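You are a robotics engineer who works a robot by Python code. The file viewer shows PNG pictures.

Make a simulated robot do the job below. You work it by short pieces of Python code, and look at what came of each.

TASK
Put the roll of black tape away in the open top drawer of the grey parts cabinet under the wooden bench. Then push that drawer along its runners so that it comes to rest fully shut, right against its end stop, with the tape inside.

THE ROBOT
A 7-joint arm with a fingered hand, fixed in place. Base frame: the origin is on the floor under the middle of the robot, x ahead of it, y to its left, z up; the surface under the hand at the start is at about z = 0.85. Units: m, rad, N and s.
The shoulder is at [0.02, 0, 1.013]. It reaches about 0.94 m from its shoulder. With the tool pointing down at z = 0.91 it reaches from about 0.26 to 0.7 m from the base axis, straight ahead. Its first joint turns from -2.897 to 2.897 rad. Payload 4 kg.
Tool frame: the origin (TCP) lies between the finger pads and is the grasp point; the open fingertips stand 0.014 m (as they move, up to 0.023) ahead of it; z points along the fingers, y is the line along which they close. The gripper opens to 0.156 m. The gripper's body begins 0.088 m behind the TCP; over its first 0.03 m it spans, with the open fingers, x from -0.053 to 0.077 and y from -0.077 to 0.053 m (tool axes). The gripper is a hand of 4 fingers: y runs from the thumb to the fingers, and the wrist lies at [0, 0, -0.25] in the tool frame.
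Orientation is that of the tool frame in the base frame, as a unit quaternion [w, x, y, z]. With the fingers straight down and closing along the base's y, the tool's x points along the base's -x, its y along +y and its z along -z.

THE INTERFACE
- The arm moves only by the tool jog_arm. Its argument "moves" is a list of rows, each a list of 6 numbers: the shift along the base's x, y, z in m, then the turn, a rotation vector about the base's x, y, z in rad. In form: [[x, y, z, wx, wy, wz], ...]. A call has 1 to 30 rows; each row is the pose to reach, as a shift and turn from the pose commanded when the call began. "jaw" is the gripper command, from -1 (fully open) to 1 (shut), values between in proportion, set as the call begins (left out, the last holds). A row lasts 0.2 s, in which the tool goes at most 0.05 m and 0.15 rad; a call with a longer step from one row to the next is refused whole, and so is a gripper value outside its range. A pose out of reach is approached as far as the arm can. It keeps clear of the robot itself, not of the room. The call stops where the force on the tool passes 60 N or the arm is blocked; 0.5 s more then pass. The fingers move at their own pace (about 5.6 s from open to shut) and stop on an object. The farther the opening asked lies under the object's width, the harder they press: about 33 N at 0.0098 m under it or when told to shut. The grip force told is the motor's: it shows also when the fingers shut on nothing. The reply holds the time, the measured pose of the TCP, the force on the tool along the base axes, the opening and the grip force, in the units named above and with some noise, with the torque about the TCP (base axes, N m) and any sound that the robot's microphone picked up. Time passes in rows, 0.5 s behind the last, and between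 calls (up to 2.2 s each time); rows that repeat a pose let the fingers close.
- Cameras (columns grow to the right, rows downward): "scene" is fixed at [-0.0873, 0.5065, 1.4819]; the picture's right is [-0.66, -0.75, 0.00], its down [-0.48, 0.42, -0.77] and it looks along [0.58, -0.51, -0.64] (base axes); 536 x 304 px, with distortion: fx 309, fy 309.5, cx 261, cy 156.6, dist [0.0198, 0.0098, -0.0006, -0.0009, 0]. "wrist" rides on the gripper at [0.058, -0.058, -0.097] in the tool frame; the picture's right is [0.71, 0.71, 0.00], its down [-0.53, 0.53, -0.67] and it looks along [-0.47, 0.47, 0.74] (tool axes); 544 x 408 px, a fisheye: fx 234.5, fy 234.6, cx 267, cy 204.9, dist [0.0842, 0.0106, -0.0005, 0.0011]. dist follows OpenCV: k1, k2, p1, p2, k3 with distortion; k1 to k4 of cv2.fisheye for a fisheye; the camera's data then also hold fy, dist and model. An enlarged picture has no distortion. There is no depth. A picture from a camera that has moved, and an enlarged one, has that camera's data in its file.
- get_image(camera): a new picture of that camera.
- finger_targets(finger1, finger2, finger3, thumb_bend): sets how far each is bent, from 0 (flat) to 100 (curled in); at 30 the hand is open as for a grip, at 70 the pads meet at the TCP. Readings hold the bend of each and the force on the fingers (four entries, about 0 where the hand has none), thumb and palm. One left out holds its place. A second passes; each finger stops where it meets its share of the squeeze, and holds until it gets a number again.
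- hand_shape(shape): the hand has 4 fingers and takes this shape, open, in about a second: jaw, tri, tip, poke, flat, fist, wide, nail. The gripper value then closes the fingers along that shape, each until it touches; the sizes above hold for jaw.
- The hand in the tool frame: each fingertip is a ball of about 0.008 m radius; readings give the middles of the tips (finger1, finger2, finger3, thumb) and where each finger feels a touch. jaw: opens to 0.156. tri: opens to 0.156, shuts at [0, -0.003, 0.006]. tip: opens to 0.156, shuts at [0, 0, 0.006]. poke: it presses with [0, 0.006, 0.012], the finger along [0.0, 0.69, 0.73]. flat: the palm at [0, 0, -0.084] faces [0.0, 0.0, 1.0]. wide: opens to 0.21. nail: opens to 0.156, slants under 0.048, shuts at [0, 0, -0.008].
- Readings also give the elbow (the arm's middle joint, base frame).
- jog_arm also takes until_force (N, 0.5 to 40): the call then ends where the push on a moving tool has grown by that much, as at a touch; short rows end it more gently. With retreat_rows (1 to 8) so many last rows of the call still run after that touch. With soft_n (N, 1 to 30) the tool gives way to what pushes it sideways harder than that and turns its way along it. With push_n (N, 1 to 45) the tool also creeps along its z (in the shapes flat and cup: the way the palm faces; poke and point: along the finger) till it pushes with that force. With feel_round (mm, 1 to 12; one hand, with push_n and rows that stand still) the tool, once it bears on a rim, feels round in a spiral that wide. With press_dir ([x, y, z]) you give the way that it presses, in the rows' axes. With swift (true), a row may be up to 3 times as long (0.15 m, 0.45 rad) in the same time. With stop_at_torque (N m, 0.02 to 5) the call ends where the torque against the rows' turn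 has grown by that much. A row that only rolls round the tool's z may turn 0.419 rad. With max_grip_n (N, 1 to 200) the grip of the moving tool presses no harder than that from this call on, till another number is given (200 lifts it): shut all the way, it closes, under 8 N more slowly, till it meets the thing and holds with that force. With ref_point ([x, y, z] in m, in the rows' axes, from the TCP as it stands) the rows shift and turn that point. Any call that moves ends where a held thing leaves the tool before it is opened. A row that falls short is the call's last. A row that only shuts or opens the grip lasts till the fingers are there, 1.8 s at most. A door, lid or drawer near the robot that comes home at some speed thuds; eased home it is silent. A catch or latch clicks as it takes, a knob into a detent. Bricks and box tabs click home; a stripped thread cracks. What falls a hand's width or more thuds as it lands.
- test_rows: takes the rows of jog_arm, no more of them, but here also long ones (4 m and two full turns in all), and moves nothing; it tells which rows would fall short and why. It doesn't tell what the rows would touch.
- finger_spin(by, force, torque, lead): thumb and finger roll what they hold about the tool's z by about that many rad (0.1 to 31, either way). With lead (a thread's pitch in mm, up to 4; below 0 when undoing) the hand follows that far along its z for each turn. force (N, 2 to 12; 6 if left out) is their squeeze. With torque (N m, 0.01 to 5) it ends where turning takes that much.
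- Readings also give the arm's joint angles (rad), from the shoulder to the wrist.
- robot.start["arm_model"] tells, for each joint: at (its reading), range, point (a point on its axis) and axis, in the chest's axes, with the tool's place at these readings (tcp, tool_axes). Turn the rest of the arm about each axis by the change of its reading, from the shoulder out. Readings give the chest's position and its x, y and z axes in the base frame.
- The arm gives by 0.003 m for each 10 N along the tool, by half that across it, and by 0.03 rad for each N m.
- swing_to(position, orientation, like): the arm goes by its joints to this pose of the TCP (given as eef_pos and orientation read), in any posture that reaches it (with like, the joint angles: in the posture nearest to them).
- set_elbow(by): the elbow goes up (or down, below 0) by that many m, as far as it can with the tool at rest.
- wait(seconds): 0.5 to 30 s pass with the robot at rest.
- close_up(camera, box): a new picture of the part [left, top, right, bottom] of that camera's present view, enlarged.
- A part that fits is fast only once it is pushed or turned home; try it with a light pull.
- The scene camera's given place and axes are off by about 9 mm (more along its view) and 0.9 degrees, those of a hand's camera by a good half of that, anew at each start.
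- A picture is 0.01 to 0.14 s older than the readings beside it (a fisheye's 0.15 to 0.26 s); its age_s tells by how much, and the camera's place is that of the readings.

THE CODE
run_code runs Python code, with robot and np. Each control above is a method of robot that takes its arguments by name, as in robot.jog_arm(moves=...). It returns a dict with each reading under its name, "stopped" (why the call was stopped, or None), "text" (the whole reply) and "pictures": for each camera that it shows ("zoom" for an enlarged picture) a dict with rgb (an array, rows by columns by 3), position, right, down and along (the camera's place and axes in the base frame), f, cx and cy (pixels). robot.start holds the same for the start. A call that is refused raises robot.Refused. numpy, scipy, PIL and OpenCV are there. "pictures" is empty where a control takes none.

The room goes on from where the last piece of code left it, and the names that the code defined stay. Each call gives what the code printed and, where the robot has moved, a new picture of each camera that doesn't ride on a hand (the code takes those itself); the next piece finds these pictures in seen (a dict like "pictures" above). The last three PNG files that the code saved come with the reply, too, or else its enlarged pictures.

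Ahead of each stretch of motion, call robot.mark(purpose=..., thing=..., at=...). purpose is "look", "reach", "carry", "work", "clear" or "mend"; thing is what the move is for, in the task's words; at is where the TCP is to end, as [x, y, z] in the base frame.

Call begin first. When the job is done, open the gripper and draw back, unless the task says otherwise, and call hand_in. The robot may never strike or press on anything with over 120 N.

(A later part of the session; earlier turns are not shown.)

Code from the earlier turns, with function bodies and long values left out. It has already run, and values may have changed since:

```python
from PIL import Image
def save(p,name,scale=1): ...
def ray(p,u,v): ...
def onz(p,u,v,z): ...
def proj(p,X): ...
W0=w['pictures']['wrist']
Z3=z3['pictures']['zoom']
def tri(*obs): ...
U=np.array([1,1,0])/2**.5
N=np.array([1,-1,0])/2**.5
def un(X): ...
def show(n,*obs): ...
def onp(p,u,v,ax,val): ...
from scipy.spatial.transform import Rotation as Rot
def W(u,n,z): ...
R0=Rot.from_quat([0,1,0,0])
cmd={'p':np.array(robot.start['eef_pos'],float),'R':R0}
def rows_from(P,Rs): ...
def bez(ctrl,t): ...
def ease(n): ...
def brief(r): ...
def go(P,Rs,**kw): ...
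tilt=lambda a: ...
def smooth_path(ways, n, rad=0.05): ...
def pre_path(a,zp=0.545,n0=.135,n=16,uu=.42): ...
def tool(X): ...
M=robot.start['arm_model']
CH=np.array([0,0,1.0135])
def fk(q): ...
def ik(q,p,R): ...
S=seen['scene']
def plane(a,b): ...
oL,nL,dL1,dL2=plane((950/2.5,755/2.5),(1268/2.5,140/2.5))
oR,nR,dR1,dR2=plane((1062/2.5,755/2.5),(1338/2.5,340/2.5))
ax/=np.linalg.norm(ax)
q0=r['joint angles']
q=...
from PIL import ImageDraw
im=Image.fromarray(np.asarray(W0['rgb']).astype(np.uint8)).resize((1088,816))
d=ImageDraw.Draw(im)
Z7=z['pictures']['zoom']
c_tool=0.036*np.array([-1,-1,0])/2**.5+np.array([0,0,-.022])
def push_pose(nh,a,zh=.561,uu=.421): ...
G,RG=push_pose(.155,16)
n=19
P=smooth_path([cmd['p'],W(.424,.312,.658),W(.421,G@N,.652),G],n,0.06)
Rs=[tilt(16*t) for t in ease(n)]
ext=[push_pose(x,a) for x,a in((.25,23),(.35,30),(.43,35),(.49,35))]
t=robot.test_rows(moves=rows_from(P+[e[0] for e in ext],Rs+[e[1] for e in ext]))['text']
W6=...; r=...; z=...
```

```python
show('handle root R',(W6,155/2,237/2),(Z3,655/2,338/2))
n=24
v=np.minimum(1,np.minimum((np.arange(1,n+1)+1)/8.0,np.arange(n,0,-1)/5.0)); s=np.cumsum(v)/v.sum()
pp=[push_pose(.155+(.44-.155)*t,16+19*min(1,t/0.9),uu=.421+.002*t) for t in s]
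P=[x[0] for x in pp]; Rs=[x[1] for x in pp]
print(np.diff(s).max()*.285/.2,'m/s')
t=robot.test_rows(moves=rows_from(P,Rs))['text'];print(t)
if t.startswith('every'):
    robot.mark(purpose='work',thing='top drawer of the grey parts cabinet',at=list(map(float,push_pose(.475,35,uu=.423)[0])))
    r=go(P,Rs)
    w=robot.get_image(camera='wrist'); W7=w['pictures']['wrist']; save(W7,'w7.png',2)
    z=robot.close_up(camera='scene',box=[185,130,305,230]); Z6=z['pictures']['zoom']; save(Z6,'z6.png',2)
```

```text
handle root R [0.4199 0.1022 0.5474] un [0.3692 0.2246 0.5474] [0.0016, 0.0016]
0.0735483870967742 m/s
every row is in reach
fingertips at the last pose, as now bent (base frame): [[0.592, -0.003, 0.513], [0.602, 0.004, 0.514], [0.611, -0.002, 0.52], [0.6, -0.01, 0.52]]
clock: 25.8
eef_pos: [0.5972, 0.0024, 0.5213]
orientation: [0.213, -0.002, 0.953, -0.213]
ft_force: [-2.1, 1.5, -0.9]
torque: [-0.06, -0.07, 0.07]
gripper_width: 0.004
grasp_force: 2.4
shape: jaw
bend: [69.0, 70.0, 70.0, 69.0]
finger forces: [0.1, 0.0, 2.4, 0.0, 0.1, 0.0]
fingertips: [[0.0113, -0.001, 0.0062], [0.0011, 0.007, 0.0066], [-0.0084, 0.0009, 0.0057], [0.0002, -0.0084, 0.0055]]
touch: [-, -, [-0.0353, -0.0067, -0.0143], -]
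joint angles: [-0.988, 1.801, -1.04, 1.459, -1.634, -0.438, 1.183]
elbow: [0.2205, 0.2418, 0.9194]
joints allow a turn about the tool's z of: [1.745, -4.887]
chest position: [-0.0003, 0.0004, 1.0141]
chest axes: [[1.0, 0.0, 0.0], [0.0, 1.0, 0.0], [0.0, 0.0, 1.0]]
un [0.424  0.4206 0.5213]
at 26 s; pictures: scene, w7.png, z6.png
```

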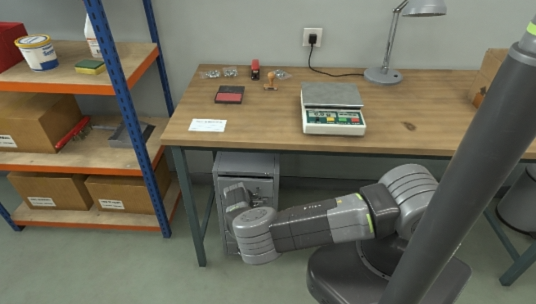

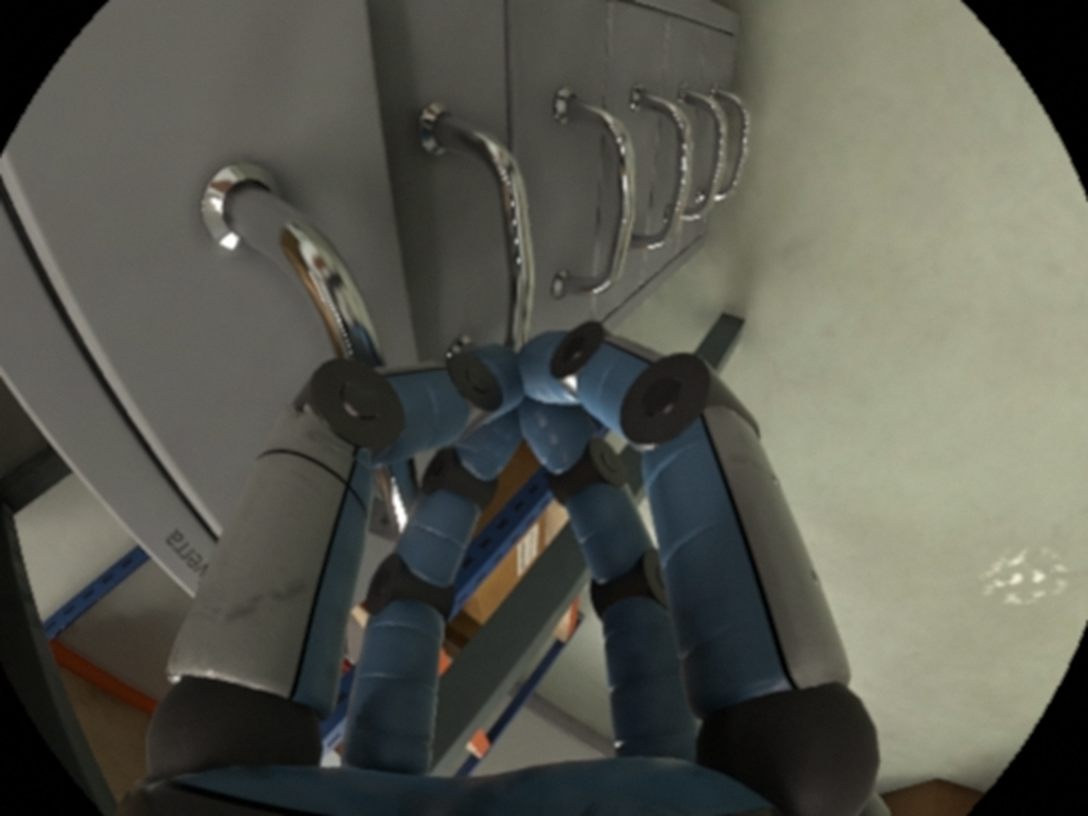

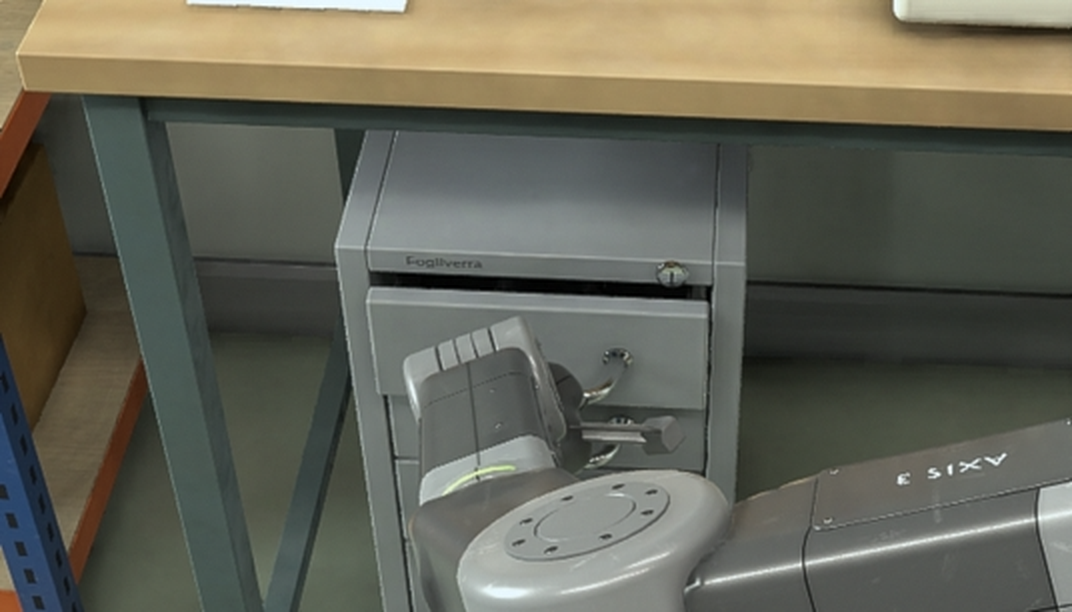

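```python
print('front now',un(onz(Z6,367/2,303/2,.604)),un(onz(Z6,706/2,317/2,.604)))
RP=cmd['R']; p0=cmd['p'].copy()
ds=np.r_[np.arange(.004,.017,.004),np.arange(.0185,.046,.0025)]
P=[p0+N*d for d in ds]
robot.mark(purpose='work',thing='top drawer of the grey parts cabinet',at=list(map(float,p0+N*.028)))
r=go(P,[RP]*len(P),until_force=10)
w=robot.get_image(camera='wrist'); W8=w['pictures']['wrist']; save(W8,'w8.png',2)
z=robot.close_up(camera='scene',box=[205,160,295,210]); Z8=z['pictures']['zoom']; save(Z8,'z8.png',2)
```

```text
front now [0.536  0.4857 0.604 ] [0.3093 0.4875 0.604 ]
clock: 28.9
eef_pos: [0.619, -0.0202, 0.5227]
orientation: [0.215, -0.005, 0.953, -0.213]
ft_force: [-0.6, 3.3, -0.6]
torque: [-0.04, 0.0, 0.03]
gripper_width: 0.0072
grasp_force: 14.9
shape: jaw
bend: [70.0, 71.0, 71.0, 68.0]
finger forces: [0.0, 0.0, 2.3, 0.1, 0.1, 0.1]
fingertips: [[0.0083, -0.0028, 0.0047], [0.002, 0.0066, 0.0047], [-0.0058, 0.0012, 0.004], [0.0, -0.0084, 0.0047]]
touch: [-, -, [-0.0337, -0.0063, -0.0157], -]
joint angles: [-0.904, 1.812, -1.061, 1.388, -1.642, -0.44, 1.155]
elbow: [0.2398, 0.2259, 0.918]
joints allow a turn about the tool's z of: [1.745, -4.887]
chest position: [-0.0003, 0.0004, 1.0141]
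chest axes: [[1.0, 0.0, 0.0], [0.0, 1.0, 0.0], [0.0, 0.0, 1.0]]
heard: click
stopped in row 13: the force on the tool changed by as much as was asked; the commanded pose now lies on the row's line, as far along as the tool got
un [0.4234 0.452  0.5227]
at 29 s; pictures: scene, w8.png, z8.png
```

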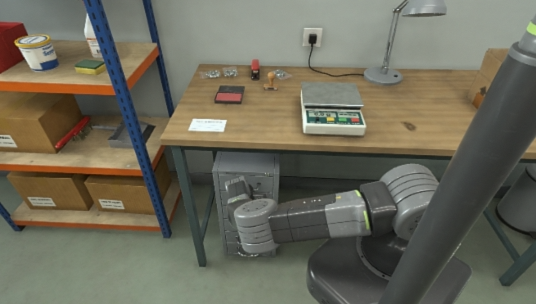

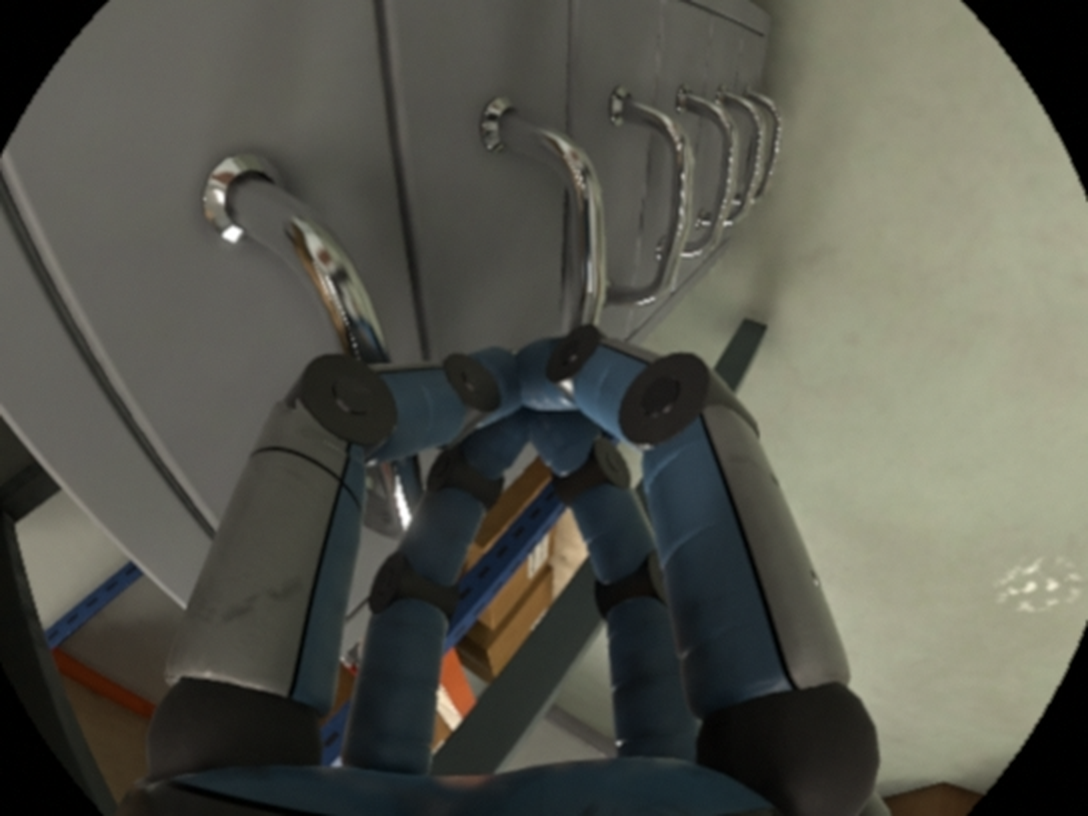

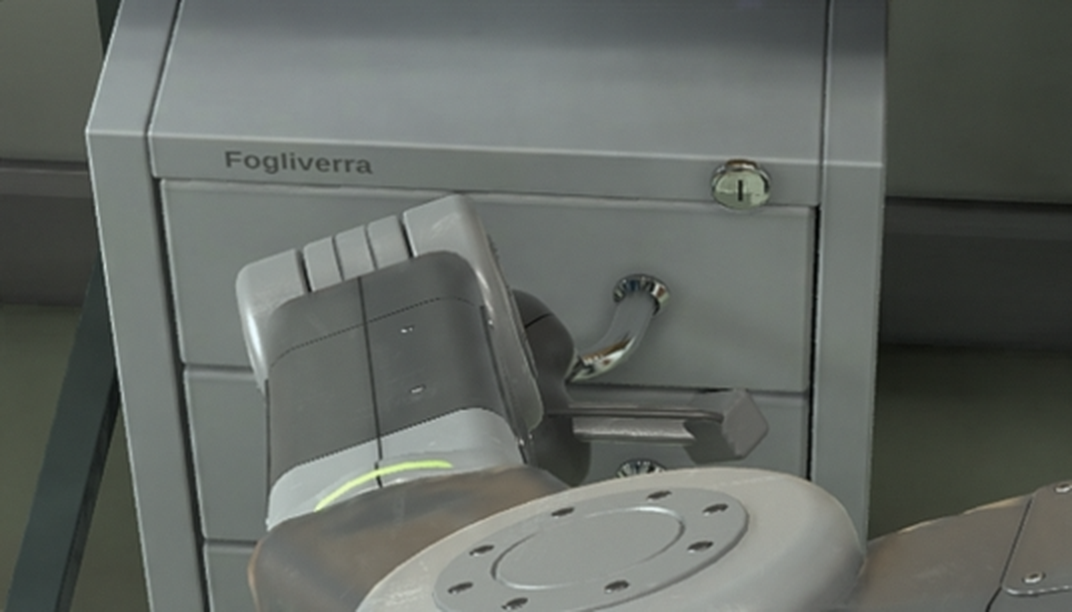

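```python
z=robot.close_up(camera='scene',box=[205,165,295,215]); Z9=z['pictures']['zoom']
im=Image.fromarray(np.asarray(Z9['rgb']).astype(np.uint8))
o=Image.new('RGB',(1000,1200)); o.paste(im.crop((40,20,140,260)).resize((500,1200),Image.LANCZOS),(0,0)); o.paste(im.crop((350,20,450,260)).resize((500,1200),Image.LANCZOS),(500,0)); o.save('z9.png')
# handle roots of the drawers on the cabinet's face, seen from the wrist
for u,v in((245,201),(499,123),(620,105),(684,98)): print(un(onp(W8,u/2,v/2,U,.3705)),un(onp(W8,u/2,v/2,N,.513)))
a=robot.close_up(camera='wrist',box=[170,0,310,110]); save(a['pictures']['zoom'],'a2.png',2)
```

```text
[0.3705 0.5219 0.5497] [0.3683 0.513  0.5533]
[0.3705 0.5295 0.4351] [0.3667 0.513  0.4554]
[0.3705 0.5262 0.3283] [0.3674 0.513  0.3558]
[0.3705 0.5265 0.2158] [0.3674 0.513  0.2555]
at 29 s; pictures: z9.png, a2.png
```

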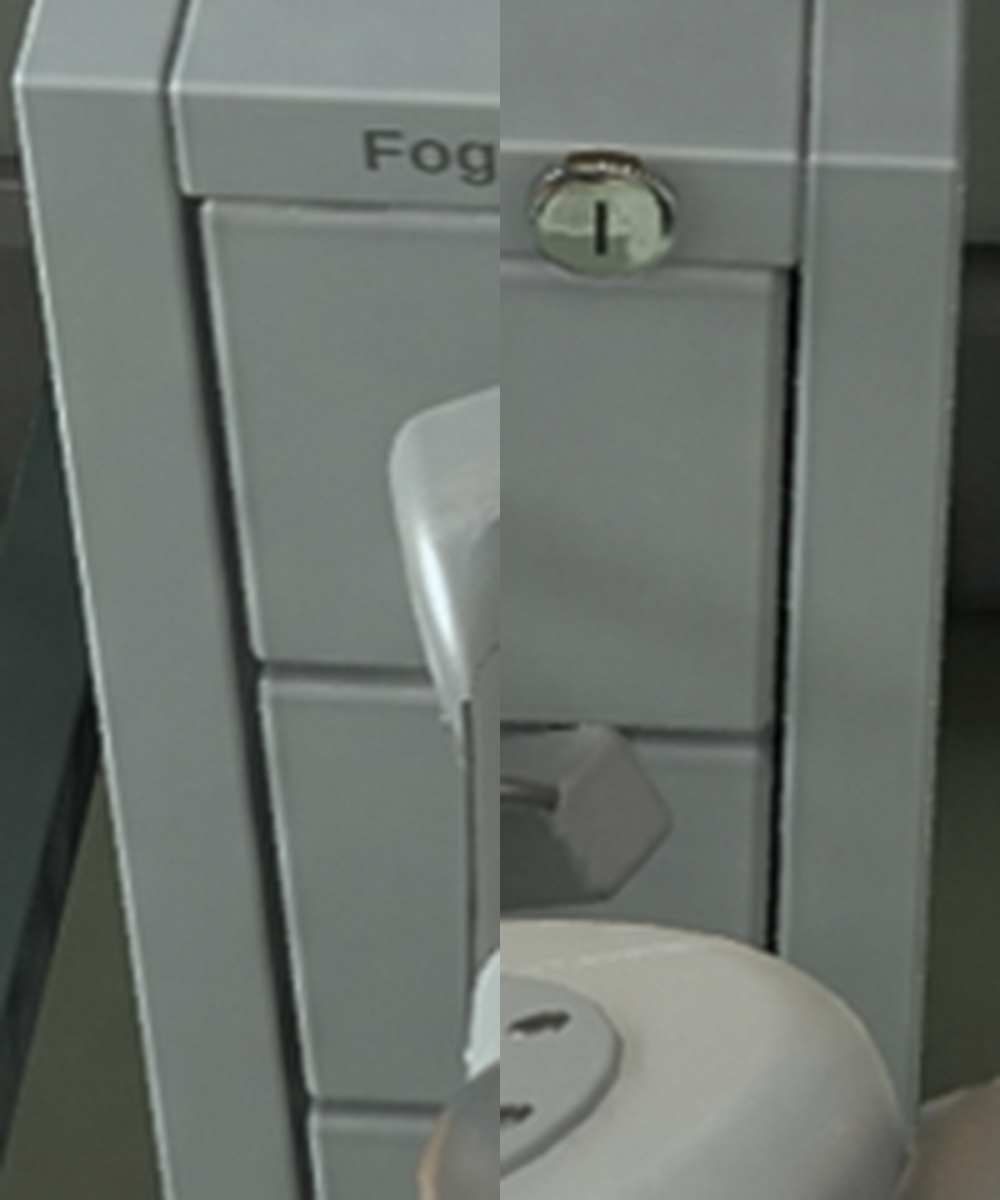

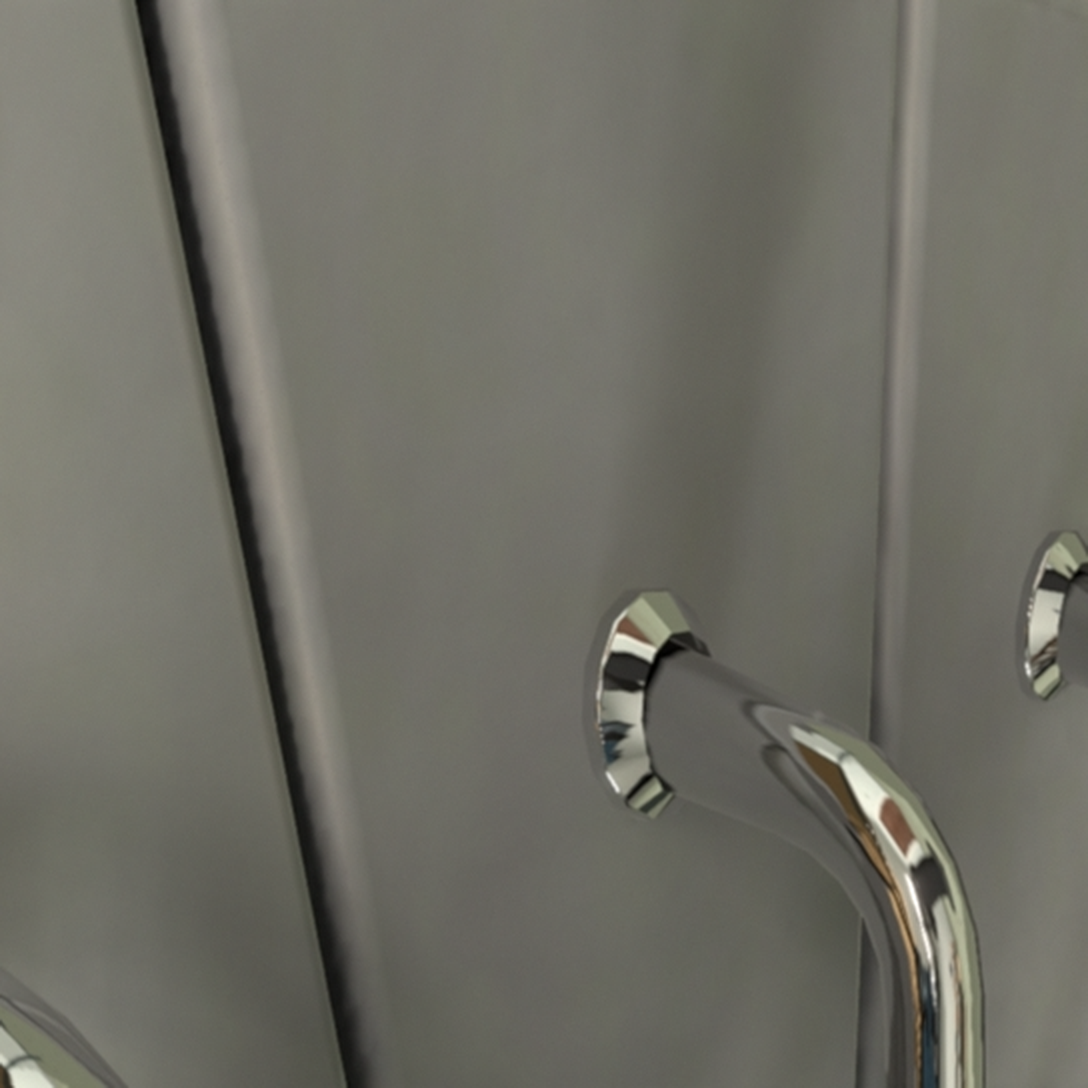

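```python
cmd['R']=RP
G=W(.423,.27,.56); n=14
v=np.minimum(1,np.arange(n,0,-1)/4.0); s=np.cumsum(v)/v.sum()
P=[cmd['p']+(G-cmd['p'])*t for t in s]; Rs=[tilt(35-8*t) for t in ease(n)]
t=robot.test_rows(moves=rows_from(P,Rs))['text'];print(t)
if t.startswith('every'):
    robot.mark(purpose='clear',thing='top drawer of the grey parts cabinet',at=list(map(float,G)))
    r=go(P,Rs,jaw=-1)
w=robot.get_image(camera='wrist'); W9=w['pictures']['wrist']; save(W9,'w9.png',2)
z=robot.close_up(camera='scene',box=[205,165,295,215]); Z10=z['pictures']['zoom']; save(Z10,'z10.png',2)
s_=robot.get_image(camera='scene'); save(s_['pictures']['scene'],'s9.png',2.5)
```

```text
every row is in reach
fingertips at the last pose, as now bent (base frame): [[0.483, 0.104, 0.553], [0.489, 0.114, 0.552], [0.497, 0.108, 0.558], [0.491, 0.099, 0.559]]
clock: 32.5
eef_pos: [0.49, 0.1077, 0.5592]
orientation: [0.168, -0.002, 0.972, -0.165]
ft_force: [-1.0, 0.4, 0.9]
torque: [-0.03, -0.01, 0.0]
gripper_width: 0.1555
grasp_force: 0.0
shape: jaw
bend: [30.0, 30.0, 30.0, 29.0]
finger forces: [0.1, 0.1, 0.1, 0.1, 0.0, 0.0]
fingertips: [[0.0872, 0.0005, 0.0057], [-0.0006, 0.087, 0.0062], [-0.0859, -0.0001, 0.0056], [-0.0003, -0.0851, 0.0056]]
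joint angles: [-1.311, 1.571, -0.956, 1.794, -1.646, -0.522, 1.211]
elbow: [0.133, 0.3089, 0.9903]
joints allow a turn about the tool's z of: [1.745, -5.061]
chest position: [-0.0003, 0.0004, 1.0141]
chest axes: [[1.0, 0.0, 0.0], [0.0, 1.0, 0.0], [0.0, 0.0, 1.0]]
un [0.4226 0.2703 0.5592]
at 32 s; pictures: scene, w9.png, z10.png, s9.png
```

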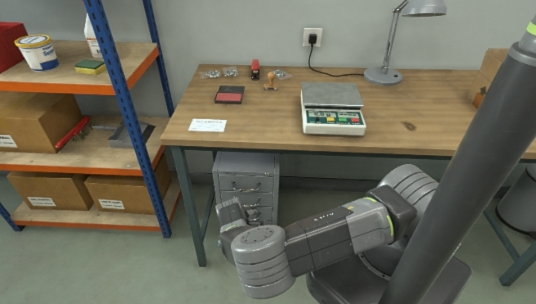

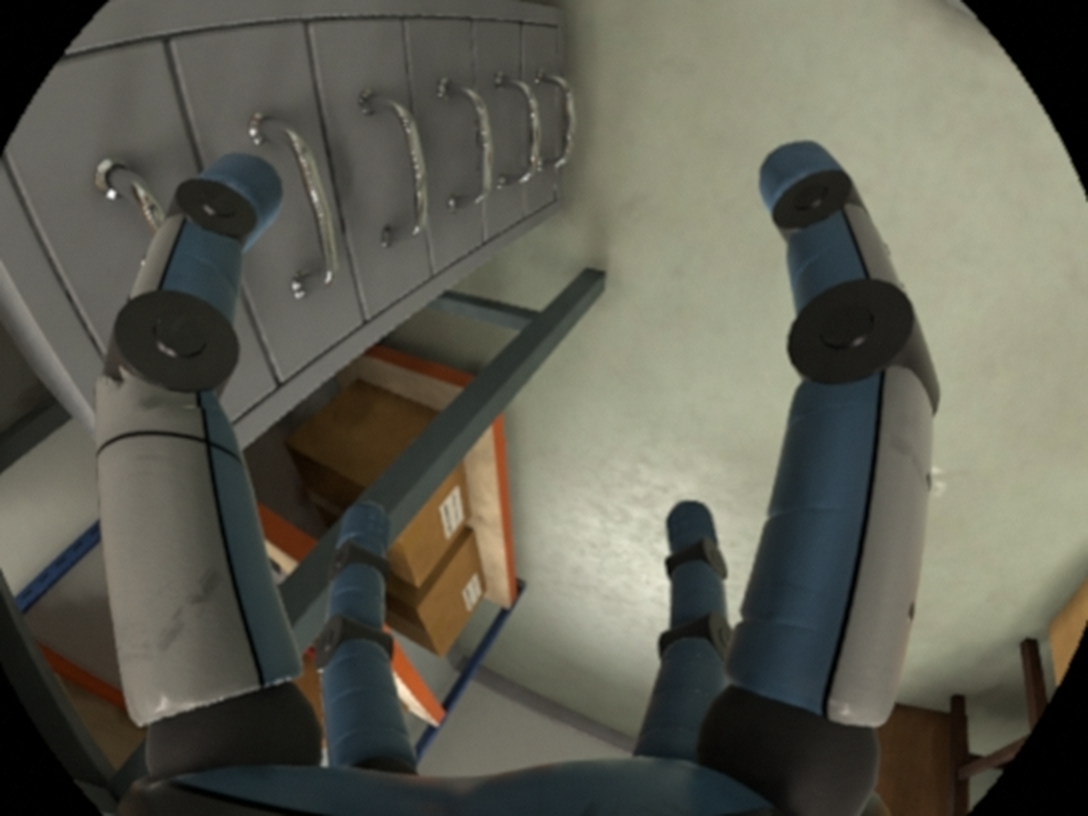

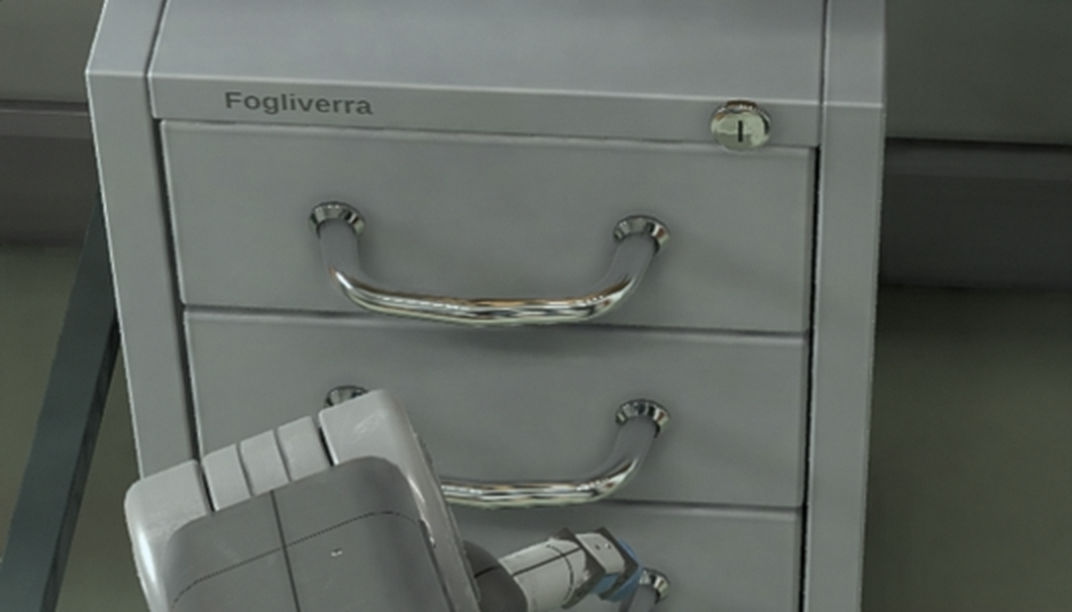

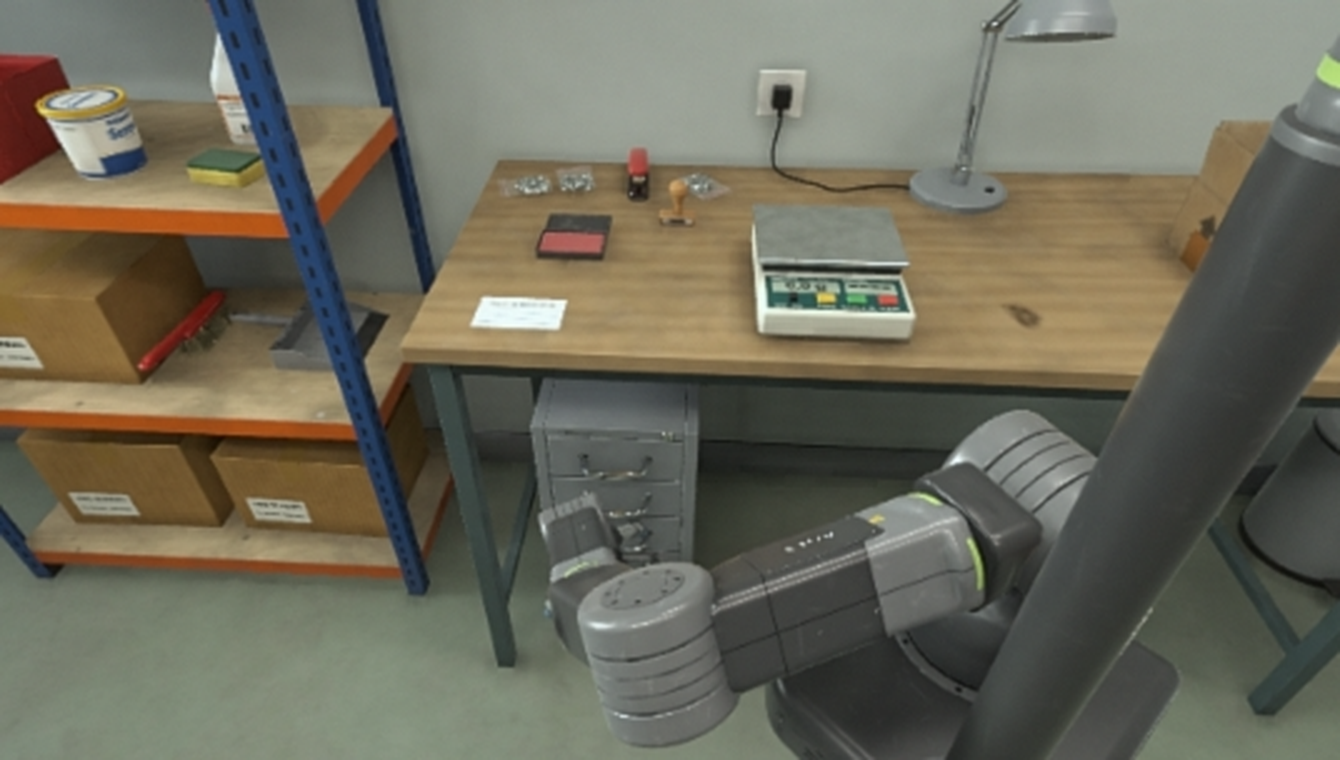

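Request:
hand_in()

```text
Handed in.
```

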